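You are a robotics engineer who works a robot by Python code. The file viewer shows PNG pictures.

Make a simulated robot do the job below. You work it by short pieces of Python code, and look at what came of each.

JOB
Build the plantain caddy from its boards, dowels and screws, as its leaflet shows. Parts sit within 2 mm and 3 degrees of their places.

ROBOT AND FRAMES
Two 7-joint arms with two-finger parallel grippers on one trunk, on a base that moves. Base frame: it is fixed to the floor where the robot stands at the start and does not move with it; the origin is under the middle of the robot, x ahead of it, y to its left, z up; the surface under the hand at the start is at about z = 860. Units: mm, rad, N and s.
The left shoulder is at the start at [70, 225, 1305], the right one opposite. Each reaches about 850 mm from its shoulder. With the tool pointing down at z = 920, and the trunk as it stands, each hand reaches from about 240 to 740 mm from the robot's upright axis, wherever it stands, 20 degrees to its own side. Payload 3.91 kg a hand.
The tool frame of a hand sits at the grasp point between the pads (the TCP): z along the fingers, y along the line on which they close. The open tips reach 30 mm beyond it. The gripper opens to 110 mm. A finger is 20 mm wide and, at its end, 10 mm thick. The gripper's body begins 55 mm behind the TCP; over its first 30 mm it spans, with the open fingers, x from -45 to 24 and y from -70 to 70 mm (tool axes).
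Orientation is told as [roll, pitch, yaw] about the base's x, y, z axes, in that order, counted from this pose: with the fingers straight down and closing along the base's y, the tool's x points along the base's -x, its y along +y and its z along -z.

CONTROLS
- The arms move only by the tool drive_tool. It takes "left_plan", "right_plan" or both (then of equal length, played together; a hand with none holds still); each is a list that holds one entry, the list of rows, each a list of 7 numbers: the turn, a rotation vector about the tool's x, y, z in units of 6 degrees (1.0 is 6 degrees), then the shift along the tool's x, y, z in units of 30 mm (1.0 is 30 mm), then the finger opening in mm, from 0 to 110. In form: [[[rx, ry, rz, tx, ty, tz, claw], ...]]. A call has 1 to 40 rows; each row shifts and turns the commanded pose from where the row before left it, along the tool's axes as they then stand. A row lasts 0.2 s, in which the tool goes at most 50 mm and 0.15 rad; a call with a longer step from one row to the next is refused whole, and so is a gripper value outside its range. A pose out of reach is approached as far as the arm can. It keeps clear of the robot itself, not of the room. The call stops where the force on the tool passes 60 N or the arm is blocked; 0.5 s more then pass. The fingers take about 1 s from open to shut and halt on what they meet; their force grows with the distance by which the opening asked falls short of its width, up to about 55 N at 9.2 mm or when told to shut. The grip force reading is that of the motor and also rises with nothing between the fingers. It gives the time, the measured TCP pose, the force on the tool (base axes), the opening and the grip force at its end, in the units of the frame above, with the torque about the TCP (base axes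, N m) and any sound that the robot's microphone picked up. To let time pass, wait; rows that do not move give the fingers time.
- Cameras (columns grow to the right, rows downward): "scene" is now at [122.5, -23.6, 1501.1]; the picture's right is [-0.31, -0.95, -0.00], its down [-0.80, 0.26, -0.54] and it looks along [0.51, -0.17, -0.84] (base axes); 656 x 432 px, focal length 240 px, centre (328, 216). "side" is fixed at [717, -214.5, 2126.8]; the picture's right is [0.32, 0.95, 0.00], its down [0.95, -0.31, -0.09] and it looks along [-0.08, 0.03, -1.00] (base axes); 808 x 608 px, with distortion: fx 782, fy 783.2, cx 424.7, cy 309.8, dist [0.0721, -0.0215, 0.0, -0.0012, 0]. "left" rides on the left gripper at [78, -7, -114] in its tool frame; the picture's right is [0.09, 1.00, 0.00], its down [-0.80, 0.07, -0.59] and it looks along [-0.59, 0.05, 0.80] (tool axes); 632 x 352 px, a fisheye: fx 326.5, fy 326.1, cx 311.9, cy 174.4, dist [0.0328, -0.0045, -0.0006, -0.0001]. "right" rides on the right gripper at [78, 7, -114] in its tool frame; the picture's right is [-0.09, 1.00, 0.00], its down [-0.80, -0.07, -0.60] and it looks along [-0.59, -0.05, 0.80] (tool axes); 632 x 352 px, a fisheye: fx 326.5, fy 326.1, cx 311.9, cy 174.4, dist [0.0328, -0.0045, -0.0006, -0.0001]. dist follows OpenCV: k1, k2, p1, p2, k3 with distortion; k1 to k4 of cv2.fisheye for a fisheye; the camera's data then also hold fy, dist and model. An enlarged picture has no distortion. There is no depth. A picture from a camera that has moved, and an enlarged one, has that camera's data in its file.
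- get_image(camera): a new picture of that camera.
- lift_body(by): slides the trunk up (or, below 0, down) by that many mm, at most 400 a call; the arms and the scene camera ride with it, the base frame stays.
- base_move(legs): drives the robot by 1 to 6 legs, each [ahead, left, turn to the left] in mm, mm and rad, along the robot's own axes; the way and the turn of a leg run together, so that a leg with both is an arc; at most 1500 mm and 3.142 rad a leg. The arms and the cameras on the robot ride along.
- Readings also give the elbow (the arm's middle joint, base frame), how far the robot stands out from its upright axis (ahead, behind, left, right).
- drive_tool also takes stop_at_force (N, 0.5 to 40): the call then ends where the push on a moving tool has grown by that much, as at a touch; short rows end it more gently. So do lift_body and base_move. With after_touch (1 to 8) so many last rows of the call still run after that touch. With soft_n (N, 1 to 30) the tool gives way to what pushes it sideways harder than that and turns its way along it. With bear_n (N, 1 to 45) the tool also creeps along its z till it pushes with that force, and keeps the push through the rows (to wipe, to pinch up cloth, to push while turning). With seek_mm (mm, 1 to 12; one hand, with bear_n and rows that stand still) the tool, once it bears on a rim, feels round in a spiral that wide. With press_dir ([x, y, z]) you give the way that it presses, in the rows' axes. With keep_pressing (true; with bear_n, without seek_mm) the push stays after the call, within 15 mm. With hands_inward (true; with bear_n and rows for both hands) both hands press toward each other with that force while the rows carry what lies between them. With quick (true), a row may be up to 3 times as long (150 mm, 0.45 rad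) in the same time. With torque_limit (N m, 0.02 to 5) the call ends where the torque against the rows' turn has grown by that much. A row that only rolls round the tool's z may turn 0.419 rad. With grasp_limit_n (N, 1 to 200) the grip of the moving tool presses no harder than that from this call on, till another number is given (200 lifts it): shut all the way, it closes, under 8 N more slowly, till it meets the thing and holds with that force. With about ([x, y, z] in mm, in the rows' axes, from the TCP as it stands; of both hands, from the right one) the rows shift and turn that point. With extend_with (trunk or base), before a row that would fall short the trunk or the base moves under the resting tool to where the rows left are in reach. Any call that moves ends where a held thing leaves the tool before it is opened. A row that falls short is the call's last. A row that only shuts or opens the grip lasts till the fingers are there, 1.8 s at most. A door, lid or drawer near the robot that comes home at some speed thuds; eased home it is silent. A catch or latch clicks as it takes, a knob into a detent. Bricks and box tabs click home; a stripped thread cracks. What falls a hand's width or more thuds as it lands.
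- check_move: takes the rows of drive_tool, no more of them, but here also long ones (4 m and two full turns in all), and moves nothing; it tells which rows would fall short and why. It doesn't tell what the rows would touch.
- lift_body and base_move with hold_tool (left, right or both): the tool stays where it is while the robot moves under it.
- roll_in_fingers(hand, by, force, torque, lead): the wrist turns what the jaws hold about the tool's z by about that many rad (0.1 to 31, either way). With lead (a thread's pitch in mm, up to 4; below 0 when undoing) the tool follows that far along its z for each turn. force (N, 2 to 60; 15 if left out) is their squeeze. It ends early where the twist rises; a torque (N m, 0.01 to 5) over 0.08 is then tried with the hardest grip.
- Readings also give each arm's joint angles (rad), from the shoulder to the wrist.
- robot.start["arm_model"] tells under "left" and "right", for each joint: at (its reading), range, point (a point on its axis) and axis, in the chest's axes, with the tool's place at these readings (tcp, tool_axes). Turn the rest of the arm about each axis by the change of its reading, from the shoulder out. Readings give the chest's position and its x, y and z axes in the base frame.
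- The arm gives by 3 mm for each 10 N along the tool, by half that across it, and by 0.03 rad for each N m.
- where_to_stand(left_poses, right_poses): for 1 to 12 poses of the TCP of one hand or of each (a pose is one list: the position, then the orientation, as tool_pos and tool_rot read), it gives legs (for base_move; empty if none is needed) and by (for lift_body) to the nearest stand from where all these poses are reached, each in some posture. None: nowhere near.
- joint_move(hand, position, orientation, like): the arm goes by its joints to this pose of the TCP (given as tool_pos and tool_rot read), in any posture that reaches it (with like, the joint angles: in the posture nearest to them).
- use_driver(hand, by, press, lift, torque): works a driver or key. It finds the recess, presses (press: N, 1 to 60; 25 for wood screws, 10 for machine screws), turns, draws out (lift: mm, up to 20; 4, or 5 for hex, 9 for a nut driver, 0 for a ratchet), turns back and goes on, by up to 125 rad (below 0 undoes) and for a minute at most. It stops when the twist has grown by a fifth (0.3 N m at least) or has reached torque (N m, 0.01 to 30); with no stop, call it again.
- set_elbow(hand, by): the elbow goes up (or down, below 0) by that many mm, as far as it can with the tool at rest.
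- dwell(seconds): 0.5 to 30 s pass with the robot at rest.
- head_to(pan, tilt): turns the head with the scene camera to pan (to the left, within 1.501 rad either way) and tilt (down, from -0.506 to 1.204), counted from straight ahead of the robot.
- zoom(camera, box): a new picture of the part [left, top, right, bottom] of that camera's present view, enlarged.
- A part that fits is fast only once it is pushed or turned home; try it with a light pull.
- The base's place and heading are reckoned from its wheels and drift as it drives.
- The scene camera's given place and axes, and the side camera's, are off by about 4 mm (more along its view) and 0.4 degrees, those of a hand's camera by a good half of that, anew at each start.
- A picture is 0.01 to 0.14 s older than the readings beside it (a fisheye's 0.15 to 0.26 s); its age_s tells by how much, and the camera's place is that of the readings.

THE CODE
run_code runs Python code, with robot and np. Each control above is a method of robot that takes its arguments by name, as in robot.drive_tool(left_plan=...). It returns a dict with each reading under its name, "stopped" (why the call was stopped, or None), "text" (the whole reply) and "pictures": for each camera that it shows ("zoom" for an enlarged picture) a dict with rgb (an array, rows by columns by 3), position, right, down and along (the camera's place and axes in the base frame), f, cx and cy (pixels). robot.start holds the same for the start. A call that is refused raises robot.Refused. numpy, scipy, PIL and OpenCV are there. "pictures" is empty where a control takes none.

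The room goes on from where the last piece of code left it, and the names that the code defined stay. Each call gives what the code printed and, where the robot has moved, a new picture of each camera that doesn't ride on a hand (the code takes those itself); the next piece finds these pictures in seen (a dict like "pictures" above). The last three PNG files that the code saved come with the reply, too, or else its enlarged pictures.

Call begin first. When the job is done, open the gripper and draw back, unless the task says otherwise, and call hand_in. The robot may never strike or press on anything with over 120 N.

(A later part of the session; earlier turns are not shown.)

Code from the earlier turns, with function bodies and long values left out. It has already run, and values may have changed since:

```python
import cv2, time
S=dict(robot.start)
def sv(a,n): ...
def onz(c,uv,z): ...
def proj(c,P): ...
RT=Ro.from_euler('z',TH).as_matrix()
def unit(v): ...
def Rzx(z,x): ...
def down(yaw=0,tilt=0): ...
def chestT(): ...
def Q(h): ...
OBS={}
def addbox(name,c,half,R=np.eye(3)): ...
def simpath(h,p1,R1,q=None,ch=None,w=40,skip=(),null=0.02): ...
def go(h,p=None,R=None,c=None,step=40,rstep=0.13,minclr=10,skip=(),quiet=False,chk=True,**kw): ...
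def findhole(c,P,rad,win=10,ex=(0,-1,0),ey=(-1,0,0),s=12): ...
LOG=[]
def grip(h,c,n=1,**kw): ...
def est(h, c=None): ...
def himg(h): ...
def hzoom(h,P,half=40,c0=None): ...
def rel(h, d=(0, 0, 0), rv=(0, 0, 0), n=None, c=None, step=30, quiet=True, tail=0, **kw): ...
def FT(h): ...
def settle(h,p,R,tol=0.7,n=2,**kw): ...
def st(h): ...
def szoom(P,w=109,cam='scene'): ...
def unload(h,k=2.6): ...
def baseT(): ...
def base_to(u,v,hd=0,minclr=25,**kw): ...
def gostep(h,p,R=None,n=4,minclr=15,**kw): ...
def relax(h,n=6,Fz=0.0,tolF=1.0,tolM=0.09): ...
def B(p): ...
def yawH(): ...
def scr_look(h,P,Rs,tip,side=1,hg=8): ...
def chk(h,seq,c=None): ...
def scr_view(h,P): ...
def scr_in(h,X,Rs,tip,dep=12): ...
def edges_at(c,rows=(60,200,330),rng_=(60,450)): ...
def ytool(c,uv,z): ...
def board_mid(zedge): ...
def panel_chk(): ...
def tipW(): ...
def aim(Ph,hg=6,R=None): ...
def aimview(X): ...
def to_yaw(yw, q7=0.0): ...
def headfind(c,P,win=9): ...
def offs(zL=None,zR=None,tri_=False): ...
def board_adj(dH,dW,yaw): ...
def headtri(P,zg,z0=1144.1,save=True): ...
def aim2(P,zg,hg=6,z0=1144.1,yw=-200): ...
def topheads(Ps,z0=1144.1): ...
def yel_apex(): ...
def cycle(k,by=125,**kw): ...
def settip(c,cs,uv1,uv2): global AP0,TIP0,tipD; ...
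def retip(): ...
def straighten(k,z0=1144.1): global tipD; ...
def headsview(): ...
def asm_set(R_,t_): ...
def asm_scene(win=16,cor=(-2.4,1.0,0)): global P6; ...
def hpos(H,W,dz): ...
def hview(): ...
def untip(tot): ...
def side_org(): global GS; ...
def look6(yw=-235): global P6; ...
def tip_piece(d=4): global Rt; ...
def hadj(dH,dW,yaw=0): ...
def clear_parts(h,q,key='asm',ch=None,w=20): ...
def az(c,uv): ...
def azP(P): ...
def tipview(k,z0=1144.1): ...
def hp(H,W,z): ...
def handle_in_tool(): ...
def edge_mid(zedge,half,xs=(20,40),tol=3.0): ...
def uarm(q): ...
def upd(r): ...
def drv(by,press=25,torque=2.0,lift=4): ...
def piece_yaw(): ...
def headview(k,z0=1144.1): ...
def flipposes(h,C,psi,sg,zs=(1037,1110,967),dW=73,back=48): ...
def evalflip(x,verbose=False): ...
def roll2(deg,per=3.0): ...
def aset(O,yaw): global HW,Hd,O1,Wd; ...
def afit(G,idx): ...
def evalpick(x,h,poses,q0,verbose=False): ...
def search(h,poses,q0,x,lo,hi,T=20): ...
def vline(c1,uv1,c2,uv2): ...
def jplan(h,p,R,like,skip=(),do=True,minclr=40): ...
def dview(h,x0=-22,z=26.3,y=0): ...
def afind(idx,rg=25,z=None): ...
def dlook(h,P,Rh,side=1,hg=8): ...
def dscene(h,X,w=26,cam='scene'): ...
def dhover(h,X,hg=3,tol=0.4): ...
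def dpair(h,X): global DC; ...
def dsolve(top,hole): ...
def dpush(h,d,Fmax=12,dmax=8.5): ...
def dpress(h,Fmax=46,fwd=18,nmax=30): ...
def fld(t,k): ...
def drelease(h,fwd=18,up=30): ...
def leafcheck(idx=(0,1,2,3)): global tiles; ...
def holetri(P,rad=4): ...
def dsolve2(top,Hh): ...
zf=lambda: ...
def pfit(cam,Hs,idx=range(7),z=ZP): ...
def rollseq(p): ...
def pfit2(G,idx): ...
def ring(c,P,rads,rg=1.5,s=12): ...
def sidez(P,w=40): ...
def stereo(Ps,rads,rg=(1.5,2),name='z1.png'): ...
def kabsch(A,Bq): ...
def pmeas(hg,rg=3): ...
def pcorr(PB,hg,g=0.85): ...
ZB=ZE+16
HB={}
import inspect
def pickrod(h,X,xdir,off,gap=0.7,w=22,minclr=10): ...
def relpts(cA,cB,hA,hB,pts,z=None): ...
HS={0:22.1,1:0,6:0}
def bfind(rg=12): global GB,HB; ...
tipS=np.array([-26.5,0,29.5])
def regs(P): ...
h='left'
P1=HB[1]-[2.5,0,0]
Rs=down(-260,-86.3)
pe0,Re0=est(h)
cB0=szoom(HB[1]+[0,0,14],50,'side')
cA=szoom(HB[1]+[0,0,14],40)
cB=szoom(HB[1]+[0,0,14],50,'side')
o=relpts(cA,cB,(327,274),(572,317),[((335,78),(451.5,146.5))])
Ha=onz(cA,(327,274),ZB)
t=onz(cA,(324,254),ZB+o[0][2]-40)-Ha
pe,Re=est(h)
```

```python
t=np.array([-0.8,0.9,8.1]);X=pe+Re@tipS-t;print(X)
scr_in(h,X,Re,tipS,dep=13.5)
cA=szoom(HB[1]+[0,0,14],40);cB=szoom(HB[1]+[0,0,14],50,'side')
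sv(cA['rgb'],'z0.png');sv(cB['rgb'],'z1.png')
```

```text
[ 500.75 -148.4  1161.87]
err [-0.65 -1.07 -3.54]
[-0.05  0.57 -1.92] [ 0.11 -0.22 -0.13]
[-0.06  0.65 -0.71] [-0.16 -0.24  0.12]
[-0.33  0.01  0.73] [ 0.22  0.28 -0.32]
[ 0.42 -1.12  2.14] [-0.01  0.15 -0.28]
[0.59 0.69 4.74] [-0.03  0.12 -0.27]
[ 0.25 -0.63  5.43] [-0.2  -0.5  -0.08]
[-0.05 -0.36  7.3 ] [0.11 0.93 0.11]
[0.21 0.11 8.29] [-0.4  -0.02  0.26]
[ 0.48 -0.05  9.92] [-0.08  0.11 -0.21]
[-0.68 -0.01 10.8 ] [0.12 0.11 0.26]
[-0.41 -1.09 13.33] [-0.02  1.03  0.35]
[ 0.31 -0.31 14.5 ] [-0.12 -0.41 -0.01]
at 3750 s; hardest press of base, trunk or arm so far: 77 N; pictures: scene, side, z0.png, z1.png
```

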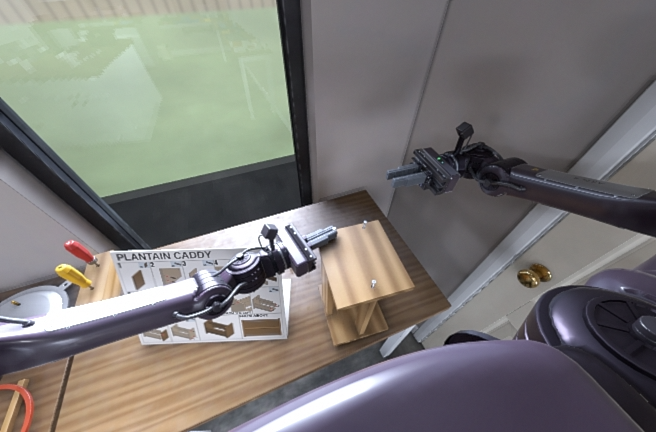

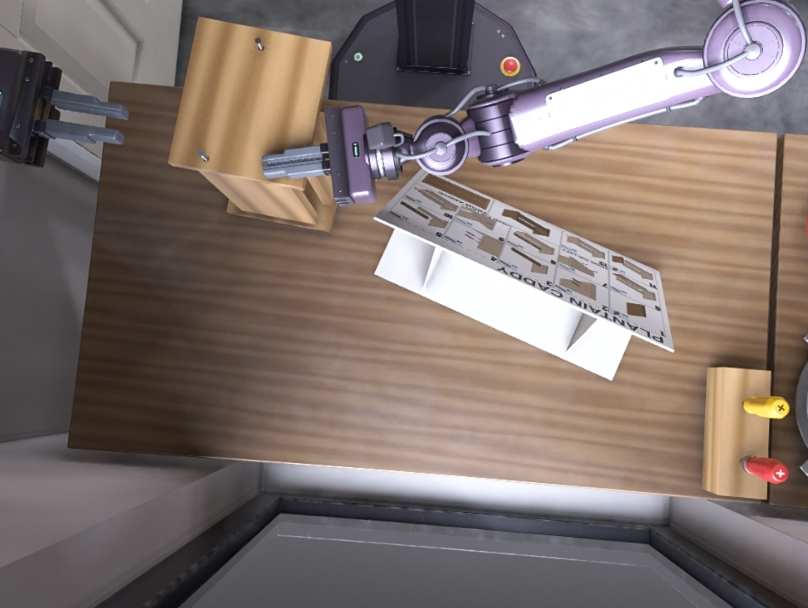

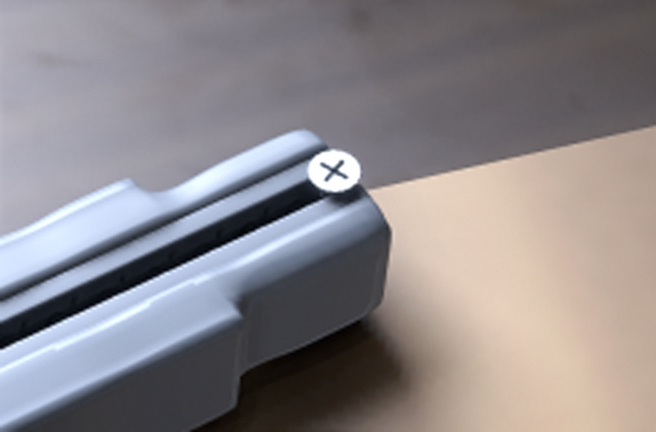

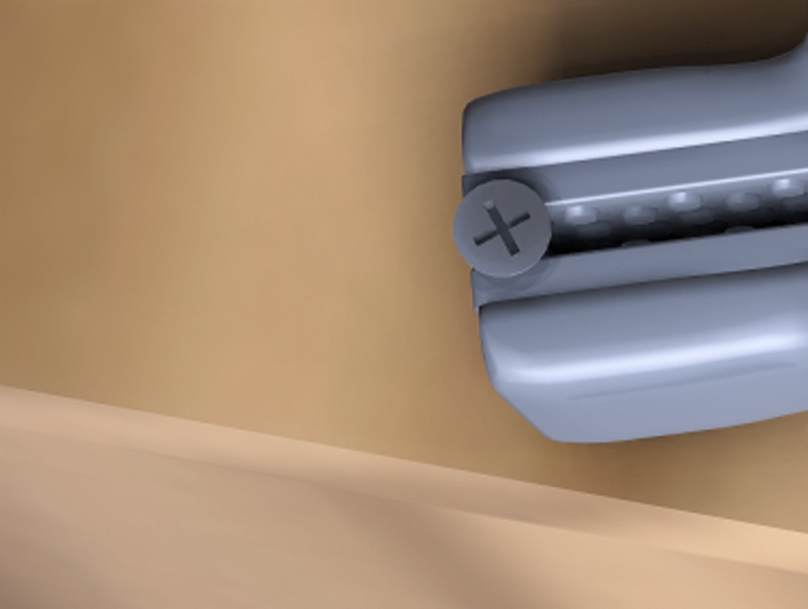

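```python
grip(h,16,n=2)
pe,Re=est(h);rel(h,-Re[:,2]*10+[0,0,2],n=2,tail=1);rel(h,-Re[:,2]*12+[0,0,25],n=2);rel(h,[-20,10,70],n=3);print(st(h))
cA=szoom(HB[1]+[0,0,14],40);cB=szoom(HB[1]+[0,0,14],50,'side')
sv(cA['rgb'],'z0.png');sv(cB['rgb'],'z1.png')
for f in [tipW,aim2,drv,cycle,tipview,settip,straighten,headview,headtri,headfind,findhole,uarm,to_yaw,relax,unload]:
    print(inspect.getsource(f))
```

```text
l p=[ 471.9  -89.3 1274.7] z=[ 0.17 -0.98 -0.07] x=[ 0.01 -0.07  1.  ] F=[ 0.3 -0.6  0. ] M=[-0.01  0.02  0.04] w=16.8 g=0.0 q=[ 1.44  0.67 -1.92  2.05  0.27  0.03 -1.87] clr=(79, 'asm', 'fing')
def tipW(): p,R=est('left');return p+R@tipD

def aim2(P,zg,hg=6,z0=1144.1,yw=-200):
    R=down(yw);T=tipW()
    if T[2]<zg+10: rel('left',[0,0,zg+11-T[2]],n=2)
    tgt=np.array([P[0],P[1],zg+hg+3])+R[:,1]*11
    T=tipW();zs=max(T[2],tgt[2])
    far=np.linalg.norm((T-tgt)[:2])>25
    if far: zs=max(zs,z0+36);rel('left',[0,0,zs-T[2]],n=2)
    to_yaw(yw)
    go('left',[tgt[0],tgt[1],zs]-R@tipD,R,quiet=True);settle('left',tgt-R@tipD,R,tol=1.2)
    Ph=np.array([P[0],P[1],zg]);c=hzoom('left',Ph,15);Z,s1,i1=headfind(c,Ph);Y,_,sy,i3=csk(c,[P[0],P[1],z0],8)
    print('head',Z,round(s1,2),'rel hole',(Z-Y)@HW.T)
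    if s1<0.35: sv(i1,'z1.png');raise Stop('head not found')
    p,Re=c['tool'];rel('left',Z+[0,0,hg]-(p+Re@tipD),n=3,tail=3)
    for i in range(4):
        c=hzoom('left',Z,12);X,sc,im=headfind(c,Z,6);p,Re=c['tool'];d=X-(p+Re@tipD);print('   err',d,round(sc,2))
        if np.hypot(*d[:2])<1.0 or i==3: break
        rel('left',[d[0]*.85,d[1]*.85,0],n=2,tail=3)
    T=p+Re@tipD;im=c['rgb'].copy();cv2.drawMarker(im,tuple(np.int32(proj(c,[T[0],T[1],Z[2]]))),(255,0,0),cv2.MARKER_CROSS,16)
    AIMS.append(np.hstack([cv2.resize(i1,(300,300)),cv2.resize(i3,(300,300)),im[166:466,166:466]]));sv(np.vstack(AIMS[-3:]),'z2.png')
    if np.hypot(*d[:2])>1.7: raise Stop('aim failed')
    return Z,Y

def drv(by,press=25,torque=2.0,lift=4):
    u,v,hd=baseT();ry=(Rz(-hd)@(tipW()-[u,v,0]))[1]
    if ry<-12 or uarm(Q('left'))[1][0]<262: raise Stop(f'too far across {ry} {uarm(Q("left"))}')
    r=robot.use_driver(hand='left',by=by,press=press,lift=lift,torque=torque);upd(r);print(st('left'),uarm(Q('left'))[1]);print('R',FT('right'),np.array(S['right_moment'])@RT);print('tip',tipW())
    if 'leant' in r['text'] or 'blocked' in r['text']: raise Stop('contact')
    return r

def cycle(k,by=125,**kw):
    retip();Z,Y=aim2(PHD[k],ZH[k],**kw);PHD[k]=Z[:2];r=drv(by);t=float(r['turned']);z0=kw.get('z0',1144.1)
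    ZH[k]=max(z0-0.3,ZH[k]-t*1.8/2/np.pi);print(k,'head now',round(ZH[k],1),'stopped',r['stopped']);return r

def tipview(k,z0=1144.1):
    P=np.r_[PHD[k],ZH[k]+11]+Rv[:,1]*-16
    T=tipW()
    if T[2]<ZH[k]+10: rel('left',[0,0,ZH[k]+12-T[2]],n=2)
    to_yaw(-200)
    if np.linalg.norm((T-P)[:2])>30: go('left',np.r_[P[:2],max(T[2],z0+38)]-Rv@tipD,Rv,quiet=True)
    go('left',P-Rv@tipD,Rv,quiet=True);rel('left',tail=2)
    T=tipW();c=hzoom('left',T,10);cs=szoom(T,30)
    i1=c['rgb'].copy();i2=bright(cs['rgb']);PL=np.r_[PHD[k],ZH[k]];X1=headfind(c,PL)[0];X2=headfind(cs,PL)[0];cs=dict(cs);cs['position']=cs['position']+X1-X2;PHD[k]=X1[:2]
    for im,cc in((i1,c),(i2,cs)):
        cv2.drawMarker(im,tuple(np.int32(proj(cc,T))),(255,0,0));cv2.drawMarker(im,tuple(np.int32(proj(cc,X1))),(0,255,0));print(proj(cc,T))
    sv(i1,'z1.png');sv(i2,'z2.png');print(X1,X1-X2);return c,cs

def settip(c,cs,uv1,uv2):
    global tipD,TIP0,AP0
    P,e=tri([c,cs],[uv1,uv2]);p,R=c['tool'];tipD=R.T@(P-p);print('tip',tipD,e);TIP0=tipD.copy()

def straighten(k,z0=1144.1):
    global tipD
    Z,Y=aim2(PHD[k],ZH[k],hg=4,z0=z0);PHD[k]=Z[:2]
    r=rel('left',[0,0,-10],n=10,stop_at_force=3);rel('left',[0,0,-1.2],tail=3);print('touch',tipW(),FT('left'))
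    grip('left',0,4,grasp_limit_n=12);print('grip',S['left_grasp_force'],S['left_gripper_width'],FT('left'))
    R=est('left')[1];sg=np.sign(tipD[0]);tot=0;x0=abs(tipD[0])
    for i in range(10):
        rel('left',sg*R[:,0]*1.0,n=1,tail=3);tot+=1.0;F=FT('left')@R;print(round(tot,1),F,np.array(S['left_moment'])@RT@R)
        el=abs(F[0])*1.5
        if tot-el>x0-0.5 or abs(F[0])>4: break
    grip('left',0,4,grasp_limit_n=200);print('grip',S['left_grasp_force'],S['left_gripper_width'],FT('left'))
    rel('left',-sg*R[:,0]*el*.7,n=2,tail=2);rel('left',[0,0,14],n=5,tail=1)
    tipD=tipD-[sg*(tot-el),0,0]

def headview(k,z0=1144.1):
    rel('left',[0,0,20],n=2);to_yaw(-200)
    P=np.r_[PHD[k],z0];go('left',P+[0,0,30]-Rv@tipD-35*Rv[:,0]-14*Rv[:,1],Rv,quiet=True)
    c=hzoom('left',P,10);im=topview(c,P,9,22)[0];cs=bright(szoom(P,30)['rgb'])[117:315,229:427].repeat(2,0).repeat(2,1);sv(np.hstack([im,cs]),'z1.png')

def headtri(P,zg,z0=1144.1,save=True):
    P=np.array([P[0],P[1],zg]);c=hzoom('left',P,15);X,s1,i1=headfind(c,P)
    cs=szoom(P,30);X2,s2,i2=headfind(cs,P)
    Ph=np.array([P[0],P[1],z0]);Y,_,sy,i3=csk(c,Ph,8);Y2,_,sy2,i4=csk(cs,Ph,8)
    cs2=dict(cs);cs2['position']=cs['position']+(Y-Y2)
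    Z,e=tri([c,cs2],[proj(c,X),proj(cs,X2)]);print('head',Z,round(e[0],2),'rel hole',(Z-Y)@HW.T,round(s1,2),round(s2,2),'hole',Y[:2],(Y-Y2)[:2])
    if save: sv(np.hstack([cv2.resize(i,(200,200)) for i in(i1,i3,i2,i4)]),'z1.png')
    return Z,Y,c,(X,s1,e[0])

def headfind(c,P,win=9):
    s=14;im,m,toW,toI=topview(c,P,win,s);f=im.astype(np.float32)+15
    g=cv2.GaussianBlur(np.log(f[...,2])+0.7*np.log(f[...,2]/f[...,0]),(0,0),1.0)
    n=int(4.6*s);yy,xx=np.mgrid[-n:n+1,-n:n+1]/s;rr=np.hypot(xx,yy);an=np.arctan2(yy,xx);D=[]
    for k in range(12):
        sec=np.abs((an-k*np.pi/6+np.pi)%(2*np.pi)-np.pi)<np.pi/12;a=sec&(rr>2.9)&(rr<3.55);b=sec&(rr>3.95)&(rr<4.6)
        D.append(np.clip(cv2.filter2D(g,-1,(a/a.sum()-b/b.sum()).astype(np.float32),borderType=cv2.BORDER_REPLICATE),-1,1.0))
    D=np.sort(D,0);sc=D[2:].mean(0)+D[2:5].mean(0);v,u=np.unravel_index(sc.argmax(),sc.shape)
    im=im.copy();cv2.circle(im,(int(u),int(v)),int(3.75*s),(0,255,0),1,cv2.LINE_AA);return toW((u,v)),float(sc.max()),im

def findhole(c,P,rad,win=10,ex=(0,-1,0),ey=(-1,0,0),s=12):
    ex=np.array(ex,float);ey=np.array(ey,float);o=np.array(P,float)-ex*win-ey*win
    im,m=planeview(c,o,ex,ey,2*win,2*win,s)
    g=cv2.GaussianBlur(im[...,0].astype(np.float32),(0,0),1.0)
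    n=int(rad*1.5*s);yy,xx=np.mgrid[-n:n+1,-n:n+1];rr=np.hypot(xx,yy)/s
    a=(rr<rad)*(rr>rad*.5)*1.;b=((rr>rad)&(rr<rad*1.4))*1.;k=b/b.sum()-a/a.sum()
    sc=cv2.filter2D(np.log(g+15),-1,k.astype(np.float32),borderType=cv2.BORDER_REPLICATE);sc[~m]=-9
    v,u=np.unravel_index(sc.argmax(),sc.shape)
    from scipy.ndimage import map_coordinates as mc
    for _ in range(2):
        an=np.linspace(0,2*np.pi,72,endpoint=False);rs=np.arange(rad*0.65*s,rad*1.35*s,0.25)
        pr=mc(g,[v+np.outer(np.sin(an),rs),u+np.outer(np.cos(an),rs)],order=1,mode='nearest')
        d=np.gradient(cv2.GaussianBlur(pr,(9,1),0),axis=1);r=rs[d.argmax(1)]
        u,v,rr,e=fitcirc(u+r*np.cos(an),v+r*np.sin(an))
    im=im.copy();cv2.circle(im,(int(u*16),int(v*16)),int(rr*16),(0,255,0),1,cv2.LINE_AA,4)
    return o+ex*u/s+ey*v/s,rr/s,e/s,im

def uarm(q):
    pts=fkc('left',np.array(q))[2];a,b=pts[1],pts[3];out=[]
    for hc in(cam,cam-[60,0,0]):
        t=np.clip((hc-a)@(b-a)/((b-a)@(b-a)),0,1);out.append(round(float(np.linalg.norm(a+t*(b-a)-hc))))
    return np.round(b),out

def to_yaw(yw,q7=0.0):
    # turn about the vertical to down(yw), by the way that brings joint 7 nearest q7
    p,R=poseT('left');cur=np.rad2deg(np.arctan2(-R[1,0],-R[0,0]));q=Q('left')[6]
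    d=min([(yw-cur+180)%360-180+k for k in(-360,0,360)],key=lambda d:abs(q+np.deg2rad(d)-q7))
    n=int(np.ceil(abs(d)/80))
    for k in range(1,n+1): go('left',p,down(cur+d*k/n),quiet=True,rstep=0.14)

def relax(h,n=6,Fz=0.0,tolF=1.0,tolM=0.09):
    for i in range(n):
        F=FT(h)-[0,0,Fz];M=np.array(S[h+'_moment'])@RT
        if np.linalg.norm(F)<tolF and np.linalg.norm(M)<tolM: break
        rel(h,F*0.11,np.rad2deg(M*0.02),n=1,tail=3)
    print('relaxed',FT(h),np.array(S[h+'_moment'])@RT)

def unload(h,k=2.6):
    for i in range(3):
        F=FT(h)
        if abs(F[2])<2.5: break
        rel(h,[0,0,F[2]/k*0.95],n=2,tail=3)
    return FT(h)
at 3754 s; hardest press of base, trunk or arm so far: 77 N; pictures: scene, side, z0.png, z1.png
```

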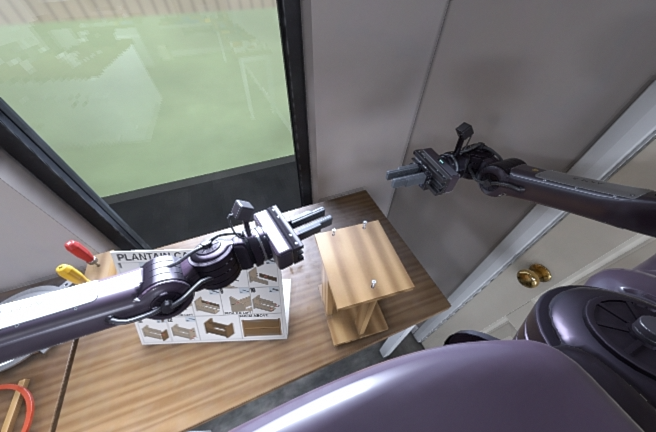

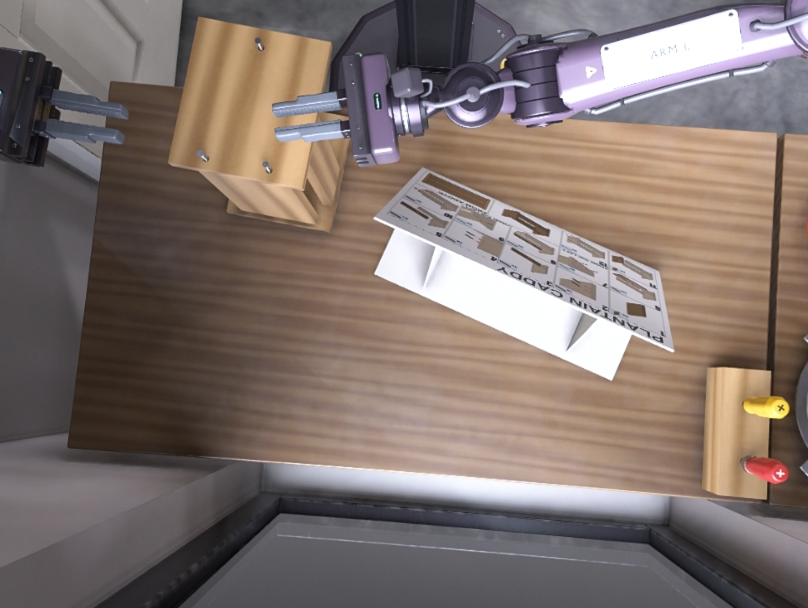

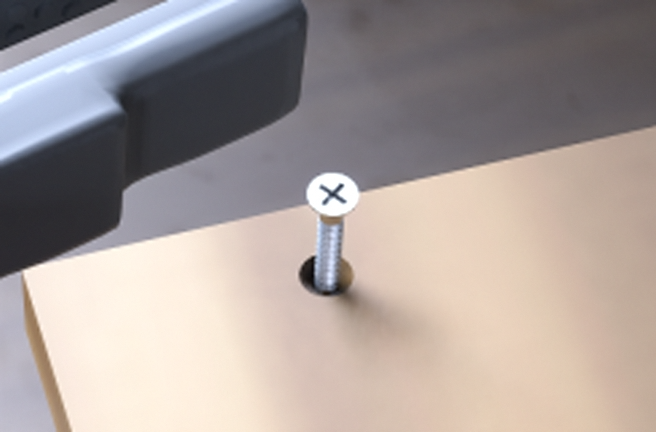

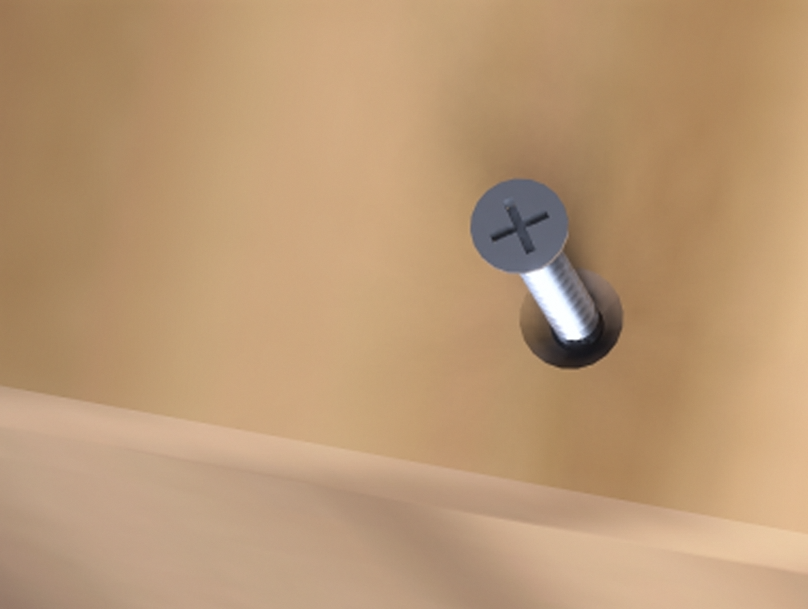

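```python
o=relpts(cA,cB,(327,274),(572,317),[((333,193),(520,226))]);HS[1]=o[0][2]
h='left'
pl=[(B([400,150,1300]),down(-260,-80)),(B([430,220,1280]),down(-225,-40)),(B([450,230,1260]),down(-170,0)),(B([470,230,1260]),down(-90,0))]
q=Q(h)
for p,R in pl:
    q,e,c=simpath('left',np.array(p,float),R,q,None,24,(),null=0.05);print('  ',q,e,c)
for p,R in pl: gostep(h,p,R,n=3,minclr=30)
sv(himg(h)['rgb'],'z0.png')
```

```text
[-1.44  0.1  22.17] [0.01 0.01]
   [ 1.47  1.62 -1.75  2.23 -0.17  0.73 -1.96] 0.0 (82, 'asm', 'fing')
   [ 1.6   1.56 -1.39  2.36 -1.02  0.11 -1.47] 0.0 (175, 'leaf', 'fing')
   [ 2.22  0.84 -2.09  1.93 -1.41  0.39 -0.38] 0.0 (154, 'leaf', 'fing')
   [ 2.26  0.77 -2.18  1.86 -1.34  0.43  0.99] 0.0 (136, 'leaf', 'fing')
l p=[ 453.4  190.  1300.6] z=[ 0.17 -0.97 -0.17] x=[ 0.03 -0.17  0.99] F=[ 0.6 -0.2 -0.1] M=[-0.02  0.    0.  ] w=16.8 g=0.2 q=[ 1.64  1.64 -1.92  2.24 -0.18  0.73 -1.98] clr=(199, 'leaf', 'fing')
l p=[ 485.2  260.1 1280.7] z=[ 0.45 -0.46 -0.77] x=[ 0.54 -0.55  0.64] F=[-0.3 -0.8 -0.3] M=[ 0.01 -0.01 -0.01] w=16.8 g=0.0 q=[ 1.83  1.58 -1.61  2.37 -1.03  0.12 -1.47] clr=(177, 'leaf', 'fing')
l p=[ 504.5  269.9 1260.1] z=[-0.  0. -1.] x=[ 0.98  0.17 -0.  ] F=[-0.2 -0.5 -0.4] M=[-0.01  0.01  0.02] w=16.8 g=0.0 q=[ 2.25  0.85 -2.12  1.96 -1.4   0.39 -0.36] clr=(156, 'leaf', 'fing')
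l p=[ 525.4  270.7 1260.9] z=[ 0.  0. -1.] x=[0.01 1.   0.  ] F=[-0.3  0.4 -0.2] M=[ 0.02 -0.02  0.01] w=16.8 g=0.1 q=[ 2.28  0.78 -2.19  1.88 -1.34  0.43  0.99] clr=(135, 'leaf', 'fing')
at 3769 s; hardest press of base, trunk or arm so far: 77 N; pictures: scene, side, z0.png
```

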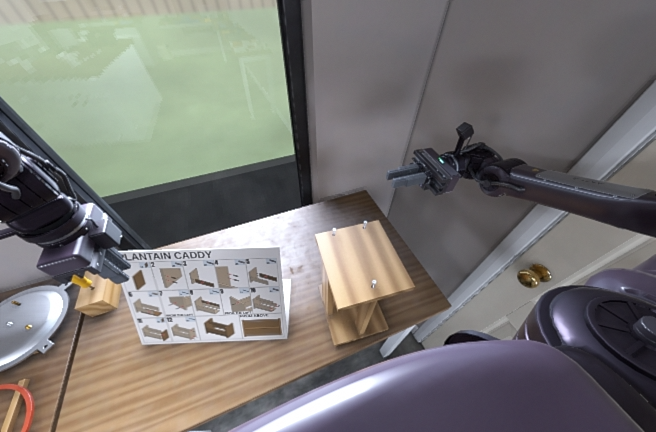

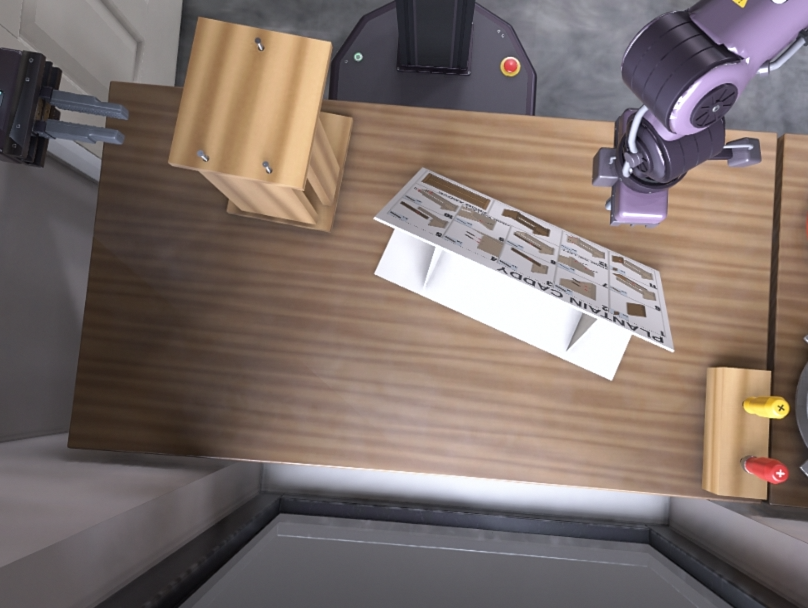

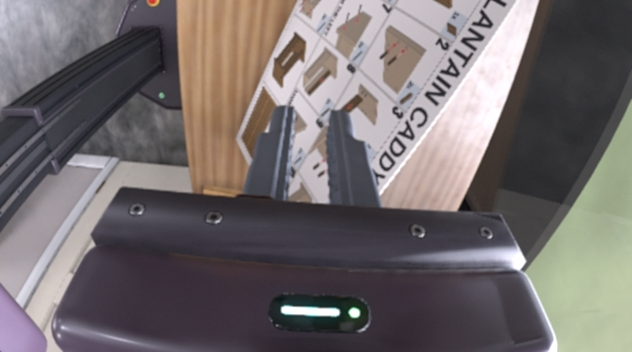

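```python
base_to(100,320,0)
upd(robot.head_to(pan=0.3,tilt=0.7))
print(chestT()[0]);print(st('left'))
cz=szoom([770,560,990],100);sv(cz['rgb'],'z1.png')
```

```text
base [ 96.6 318.7  -0.2] (60, 'asm', 'blk', 'right') None
[ 104.13  317.12 1431.7 ]
l p=[ 568.5  548.9 1260. ] z=[ 0.    0.01 -1.  ] x=[0.   1.   0.01] F=[0.2 0.6 0.2] M=[-0.04 -0.04  0.01] w=16.8 g=0.1 q=[ 2.28  0.78 -2.19  1.88 -1.35  0.43  0.99] clr=(210, 'leaf', 'fing')
at 3773 s; hardest press of base, trunk or arm so far: 77 N; pictures: scene, side, z1.png
```

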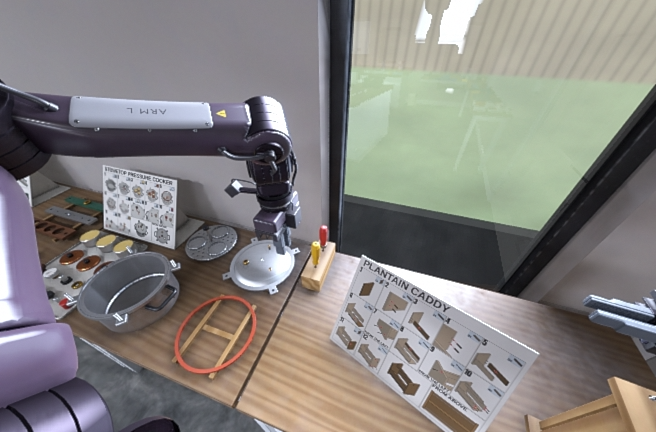

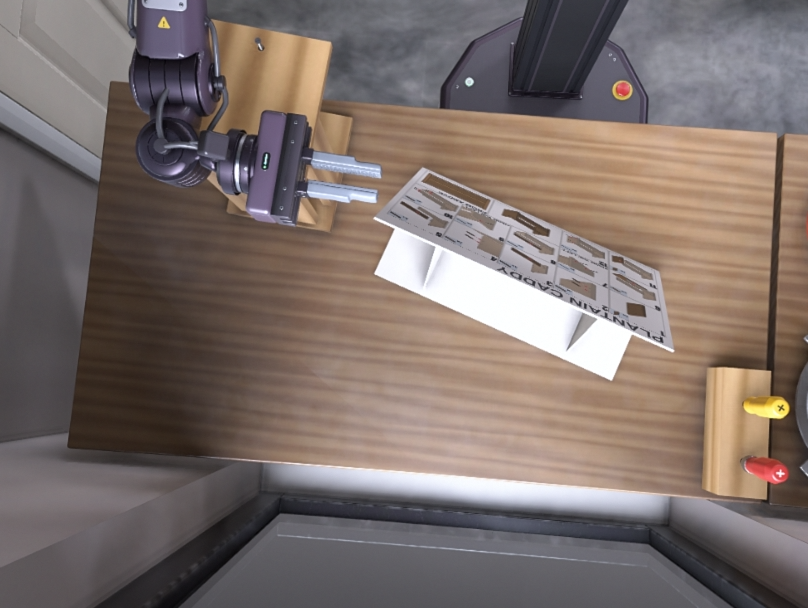

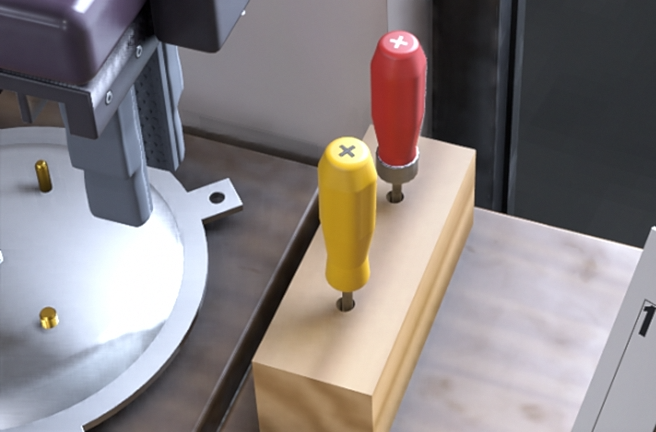

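```python
Yh=onz(cz,(346,304),929.7);Rh=onz(cz,(396,197),929.7);Yt=onz(cz,(347,151),1057.5);Rt=onz(cz,(399,42),1057.5);print(Yh,Rh,Yt,Rt)
addbox('block',np.r_[(Yh+Rh)[:2]/2,895.],[97,36,35],np.eye(3));addbox('red',np.r_[Rt[:2],993.],[16,16,65],np.eye(3));del OBS['yellow']
gostep(h,[Yt[0]-2.5,Yt[1],1170],down(-90),n=2,minclr=20,c=42)
go(h,[Yt[0]-2.5,Yt[1]+20,1112],down(-90))
c=hzoom(h,Yt,35);im=c['rgb'].copy();sv(im,'z1.png');print(proj(c,Yt))
cs=szoom(Yt,50);sv(cs['rgb'],'z2.png');print(proj(cs,Yt))
```

```text
[759.96 548.27 929.7 ] [844.62 545.43 929.7 ] [ 759.77  542.87 1057.5 ] [ 845.89  542.09 1057.5 ]
l p=[ 757.3  544.2 1169.6] z=[ 0.   -0.01 -1.  ] x=[ 0.    1.   -0.01] F=[-0.  -0.4 -0.1] M=[ 0.02 -0.01 -0.01] w=42.4 g=0.0 q=[ 1.83  0.23 -2.36  0.81 -1.17  0.68  0.63] clr=(87, 'backL', 'body')
l p=[ 757.3  564.3 1110.6] z=[ 0. -0. -1.] x=[-0.01  1.   -0.  ] F=[0.2 0.4 0.5] M=[-0.05 -0.01 -0.03] w=42.4 g=0.0 q=[ 1.68  0.25 -2.28  0.71 -1.16  0.57  0.55] clr=(53, 'red', 'fing')
[316.   319.52]
[328.27 216.28]
at 3777 s; hardest press of base, trunk or arm so far: 77 N; pictures: scene, side, z1.png, z2.png
```

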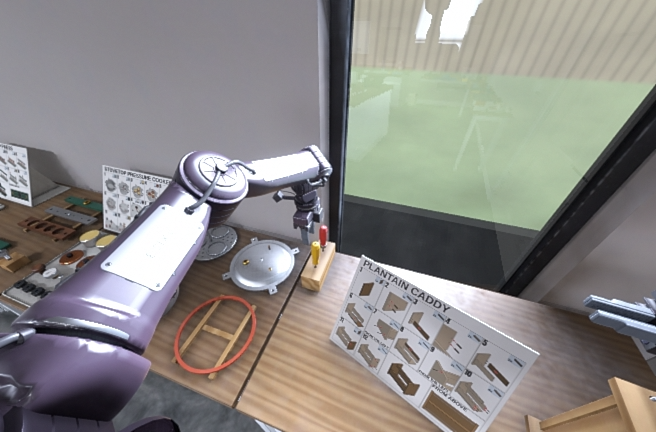

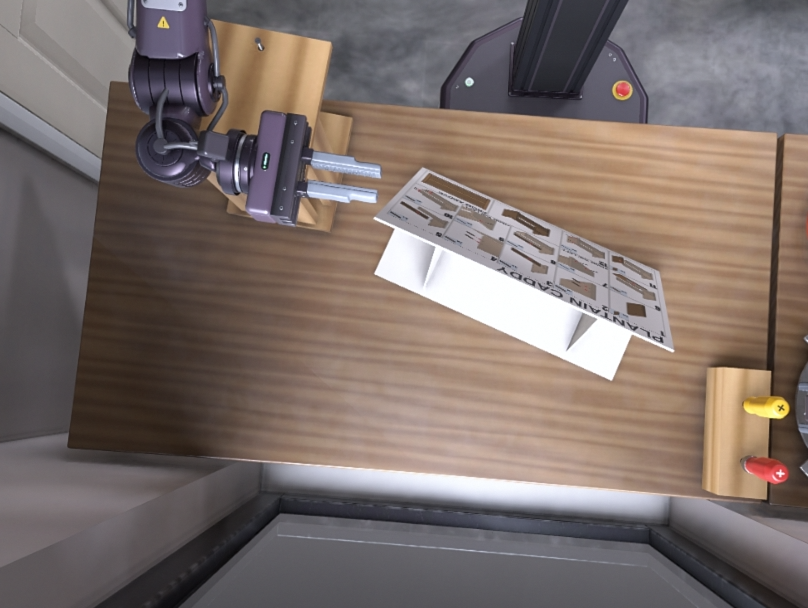

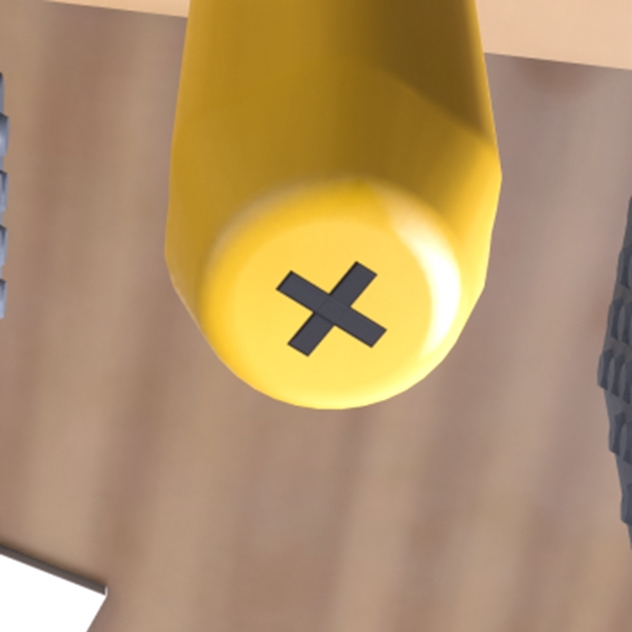

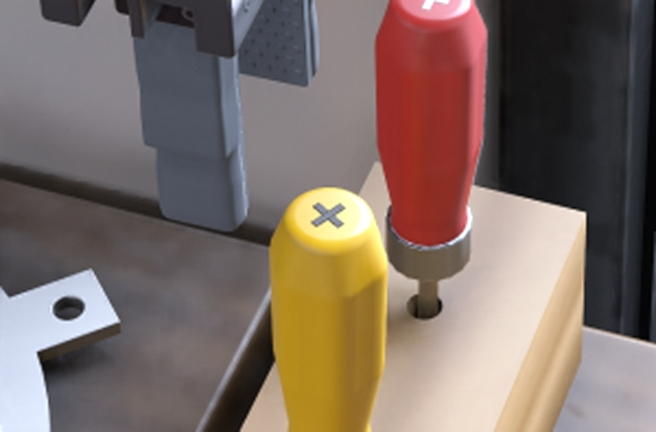

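```python
Yt2=onz(c,(332,308),1057.5);print(Yt2,Yt)
axd=unit(Yt-Yh);print(axd)
Rg=Rzx(-axd,[0,1,0]);pg=Yt2-axd*50
go(h,Yt2+axd*45,Rg);settle(h,Yt2+axd*36,Rg)
r=go(h,Yt2-axd*10,Rg,step=8,stop_at_force=4,minclr=5)
c=hzoom(h,Yt2,60);sv(c['rgb'],'z1.png');pe,Re=est(h);print(Re.T@(Yt2-pe))
```

```text
[ 760.99  544.12 1057.5 ] [ 759.77  542.87 1057.5 ]
[-0.   -0.04  1.  ]
l p=[ 760.   540.6 1104.7] z=[-0.    0.04 -1.  ] x=[0.01 1.   0.04] F=[-0.2  0.2 -0.2] M=[-0.03 -0.01  0.01] w=42.4 g=0.1 q=[ 1.65  0.16 -2.31  0.64 -1.18  0.58  0.57] clr=(46, 'red', 'fing')
l p=[ 761.9  546.1 1049.7] z=[ 0.    0.04 -1.  ] x=[0.   1.   0.04] F=[-0.8  0.1  0.5] M=[-0.01  0.01  0.01] w=42.4 g=0.0 q=[ 1.51  0.1  -2.36  0.48 -1.09  0.61  0.57] clr=(35, 'red', 'fing')
[-0.94 -1.17 -8.33]
at 3783 s; hardest press of base, trunk or arm so far: 77 N; pictures: scene, side, z1.png
```

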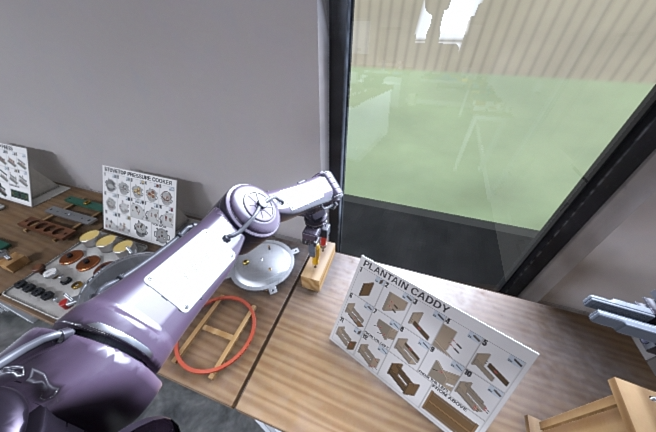

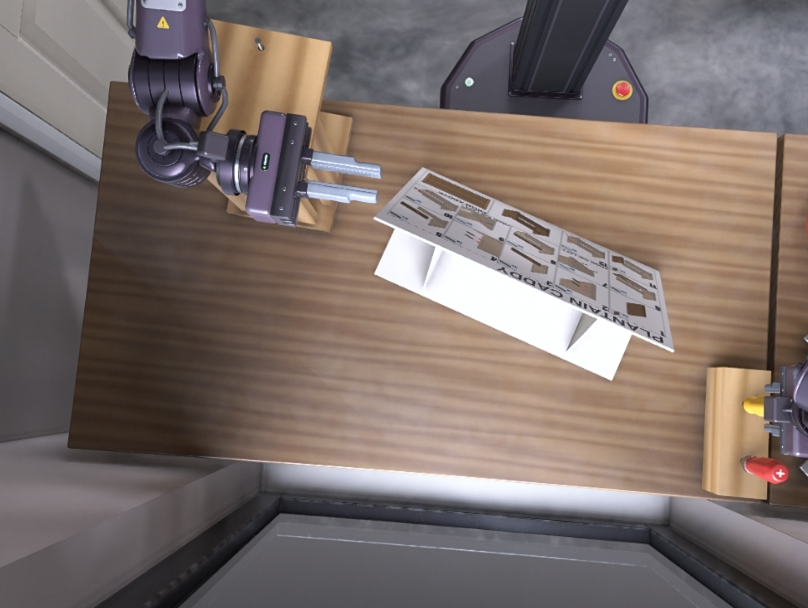

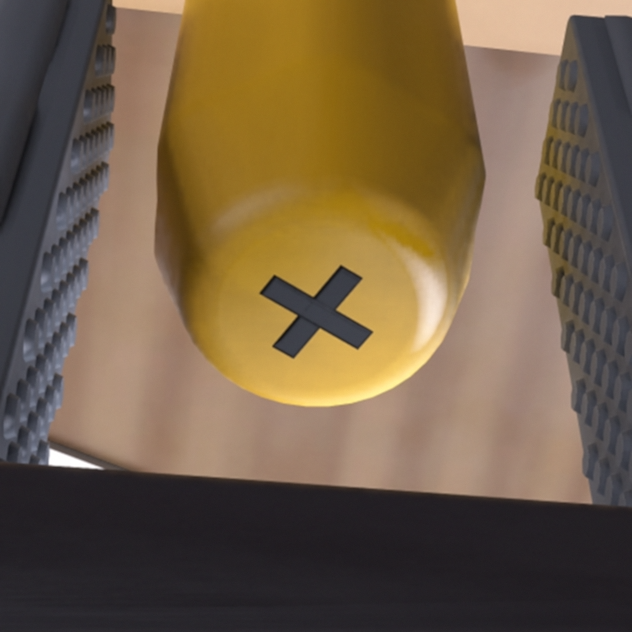

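```python
Yt3=onz(c,(316,312),1057.5);print(Yt3,Re.T@(Yt3-pe))
upd(robot.lift_body(by=-45,hold_tool='both'));print(st('left'));print(st('right'))
settle(h,Yt3-axd*10,Rg)
r=go(h,Yt3-axd*50,Rg,step=8,stop_at_force=4,minclr=-20,skip=('red',))
pe,Re=est(h);print(Re.T@(Yt3-pe))
c=hzoom(h,pe+Re@[0,0,30],90);sv(c['rgb'],'z1.png');sv(szoom(Yt,70)['rgb'],'z2.png')
```

```text
[ 760.92  544.59 1057.5 ] [-0.47 -1.24 -8.31]
l p=[ 761.   546.1 1050.1] z=[ 0.    0.04 -1.  ] x=[0.   1.   0.04] F=[ 0.6 -0.5  0.2] M=[ 0.01  0.01 -0.04] w=42.4 g=0.1 q=[ 1.62  0.16 -2.31  0.62 -1.15  0.57  0.58] clr=(36, 'red', 'fing')
r p=[ 540.1  -25.4 1298.7] z=[0.1  0.99 0.01] x=[-0.01 -0.    1.  ] F=[ 0.6 -0.3 -0.4] M=[-0.02  0.01  0.02] w=16.4 g=0.0 q=[ 1.42  1.64 -1.69  1.69  0.14  1.43 -1.7 ] clr=(59, 'asm', 'wrist')
l p=[ 759.9  547.5 1007.6] z=[ 0.    0.04 -1.  ] x=[0.   1.   0.04] F=[ 0.4 -0.2 -0.5] M=[ 0.    0.02 -0.02] w=42.4 g=0.0 q=[ 1.52  0.12 -2.32  0.51 -1.11  0.58  0.56] clr=(14, 'red', 'body')
[ -0.22   0.85 -50.12]
at 3788 s; hardest press of base, trunk or arm so far: 77 N; pictures: scene, side, z1.png, z2.png
```

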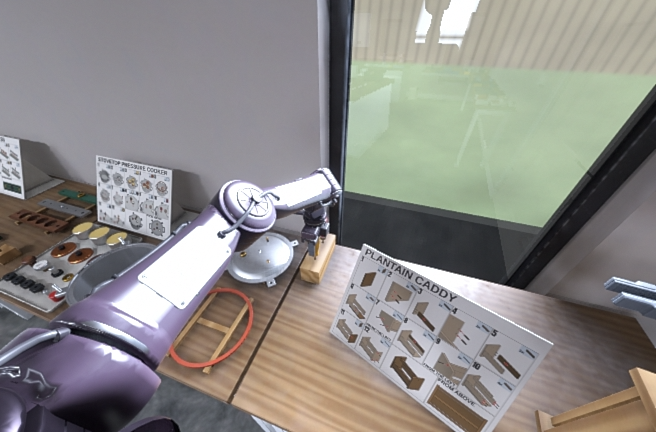

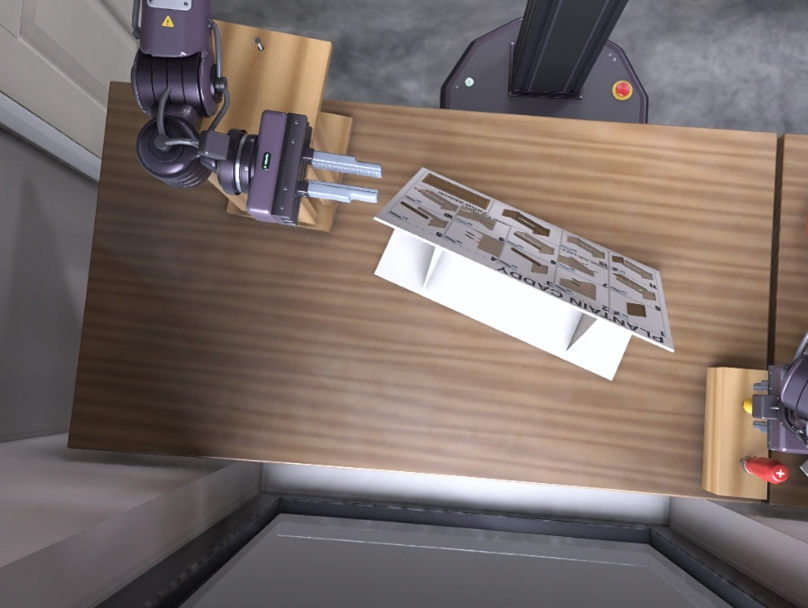

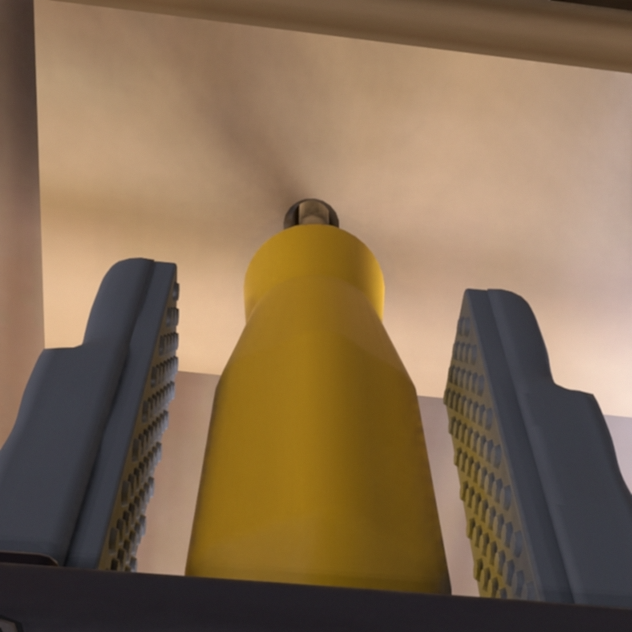

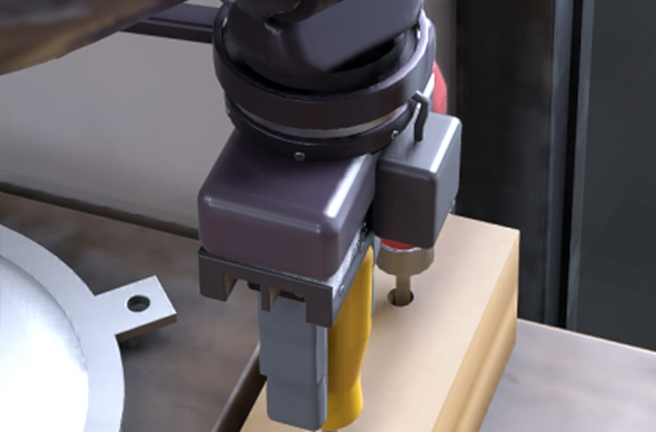

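```python
r=rel(h,-axd*9,n=9,stop_at_force=3);rel(h,tail=2);pe,Re=est(h);print(bool(r['stopped']),Re.T@(Yt3-pe),FT(h))
if FT(h)[2]>3: rel(h,axd*0.8,n=1,tail=2)
grip(h,0,3,grasp_limit_n=15);print(S['left_gripper_width'],S['left_grasp_force'],FT(h))
grip(h,0,4,grasp_limit_n=200);print(S['left_gripper_width'],S['left_grasp_force'],FT(h),np.array(S['left_moment'])@RT)
pe,Re=est(h);PDRV=(pe.copy(),Re.copy(),np.array(baseT()))
c=hzoom(h,pe+Re@[0,0,40],90);sv(c['rgb'],'z1.png')
```

```text
True [  0.66   0.98 -56.25] [ 0.25  0.03 -0.03]
27.1 13.7 [ 0.04 -0.15 -0.01]
26.8 52.0 [0.03 0.46 0.01] [ 0.04 -0.    0.02]
at 3795 s; hardest press of base, trunk or arm so far: 77 N; pictures: scene, side, z1.png
```

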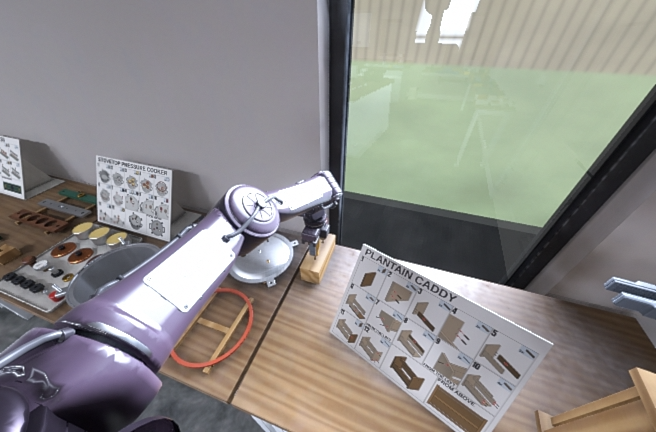

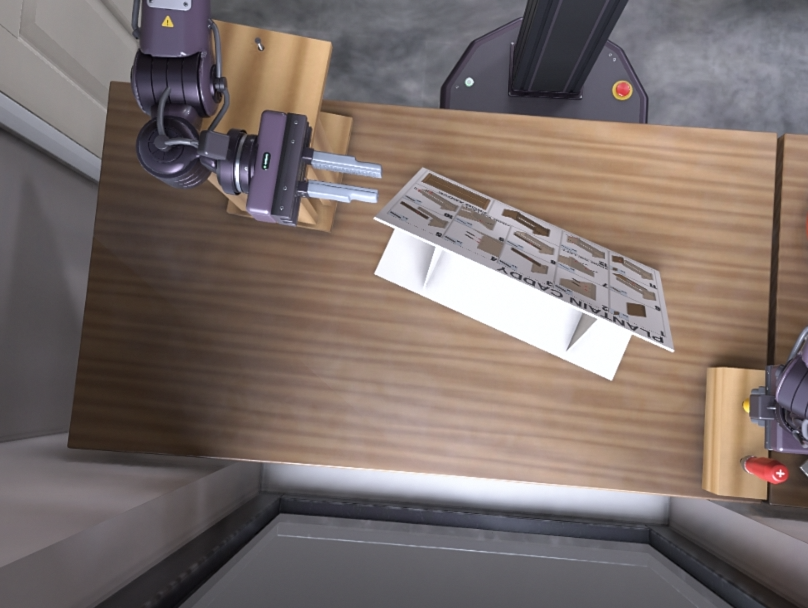

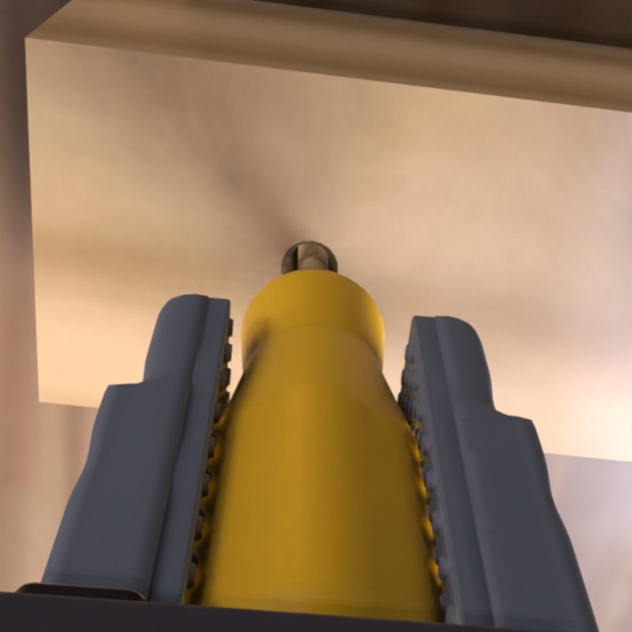

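```python
r=rel(h,axd*85,n=10,stop_at_force=6);print(r['stopped'],st(h))
assert not r['stopped']
upd(robot.lift_body(by=45,hold_tool='right'));print(st(h),chestT()[0])
go(h,[700,560,1230],down(-90))
print(type(LOG),len(LOG));
ws=[]
try:
    for e in LOG:
        t=e if isinstance(e,str) else str(e)
        if 'use_driver' in t or 'turned' in t: ws.append(t[:700])
    print(len(ws),ws[-1] if ws else None)
except Exception as e: print(e)
tipD=np.array([0.5,0,137.4]);T=tipW();c=hzoom(h,T,12);im=c['rgb'].copy();cv2.drawMarker(im,tuple(np.int32(proj(c,T))),(255,0,0));sv(im,'z1.png')
```

```text
None l p=[ 759.5  542.4 1087.2] z=[-0.    0.04 -1.  ] x=[0.   1.   0.04] F=[-0.2  0.2 -0.7] M=[ 0.03  0.   -0.01] w=26.8 g=52.4 q=[ 1.7   0.19 -2.24  0.67 -1.25  0.54  0.53] clr=(40, 'red', 'fing')
l p=[ 759.4  543.7 1131.8] z=[ 0.    0.04 -1.  ] x=[0.01 1.   0.04] F=[ 0.7 -0.3 -1.1] M=[-0.01  0.02  0.01] w=26.8 g=52.0 q=[ 1.71  0.19 -2.27  0.69 -1.24  0.56  0.55] clr=(63, 'red', 'fing') [ 107.84  316.12 1428.1 ]
l p=[ 700.2  560.3 1229.4] z=[ 0.01  0.   -1.  ] x=[-0.  1.  0.] F=[-0.7 -0.4 -1.6] M=[-0.02 -0.02  0.01] w=26.8 g=52.3 q=[ 2.    0.5  -2.15  1.21 -1.35  0.47  0.67] clr=(144, 'backL', 'body')
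<class 'list'> 2103
21 clock: 2764.9
left_tool_pos: [382.5, -369.3, 1280.4]
left_tool_rot: [-0.006, -0.01, 0.548]
left_force: [-0.3, 0.3, 1.4]
left_moment: [0.12, 0.1, -0.02]
left_gripper_width: 26.8
left_grasp_force: 52.9
left_joint angles: [2.548, 0.079, -2.388, 1.855, -0.649, 0.756, -1.51]
left_elbow: [424.1, -84.8, 1679.3]
right_tool_pos: [374.0, -377.4, 1052.2]
right_tool_rot: [-0.191, -1.569, 0.966]
right_force: [0.1, 0.5, 1.6]
right_moment: [0.02, -0.18, -0.24]
right_gripper_width: 35.3
right_grasp_force: 54.9
right_joint angles: [0.916, 0.574, -1.756, 1.248, 0.112, 0.998, 0.894]
right_elbow: [-45.9, -473.2, 1272.4]
trunk travel left (down, up): [-932.0, 8.0]
robot x, y, heading: [87.0, -23.3, -0.931]
stand
at 3802 s; hardest press of base, trunk or arm so far: 77 N; pictures: scene, side, z1.png
```

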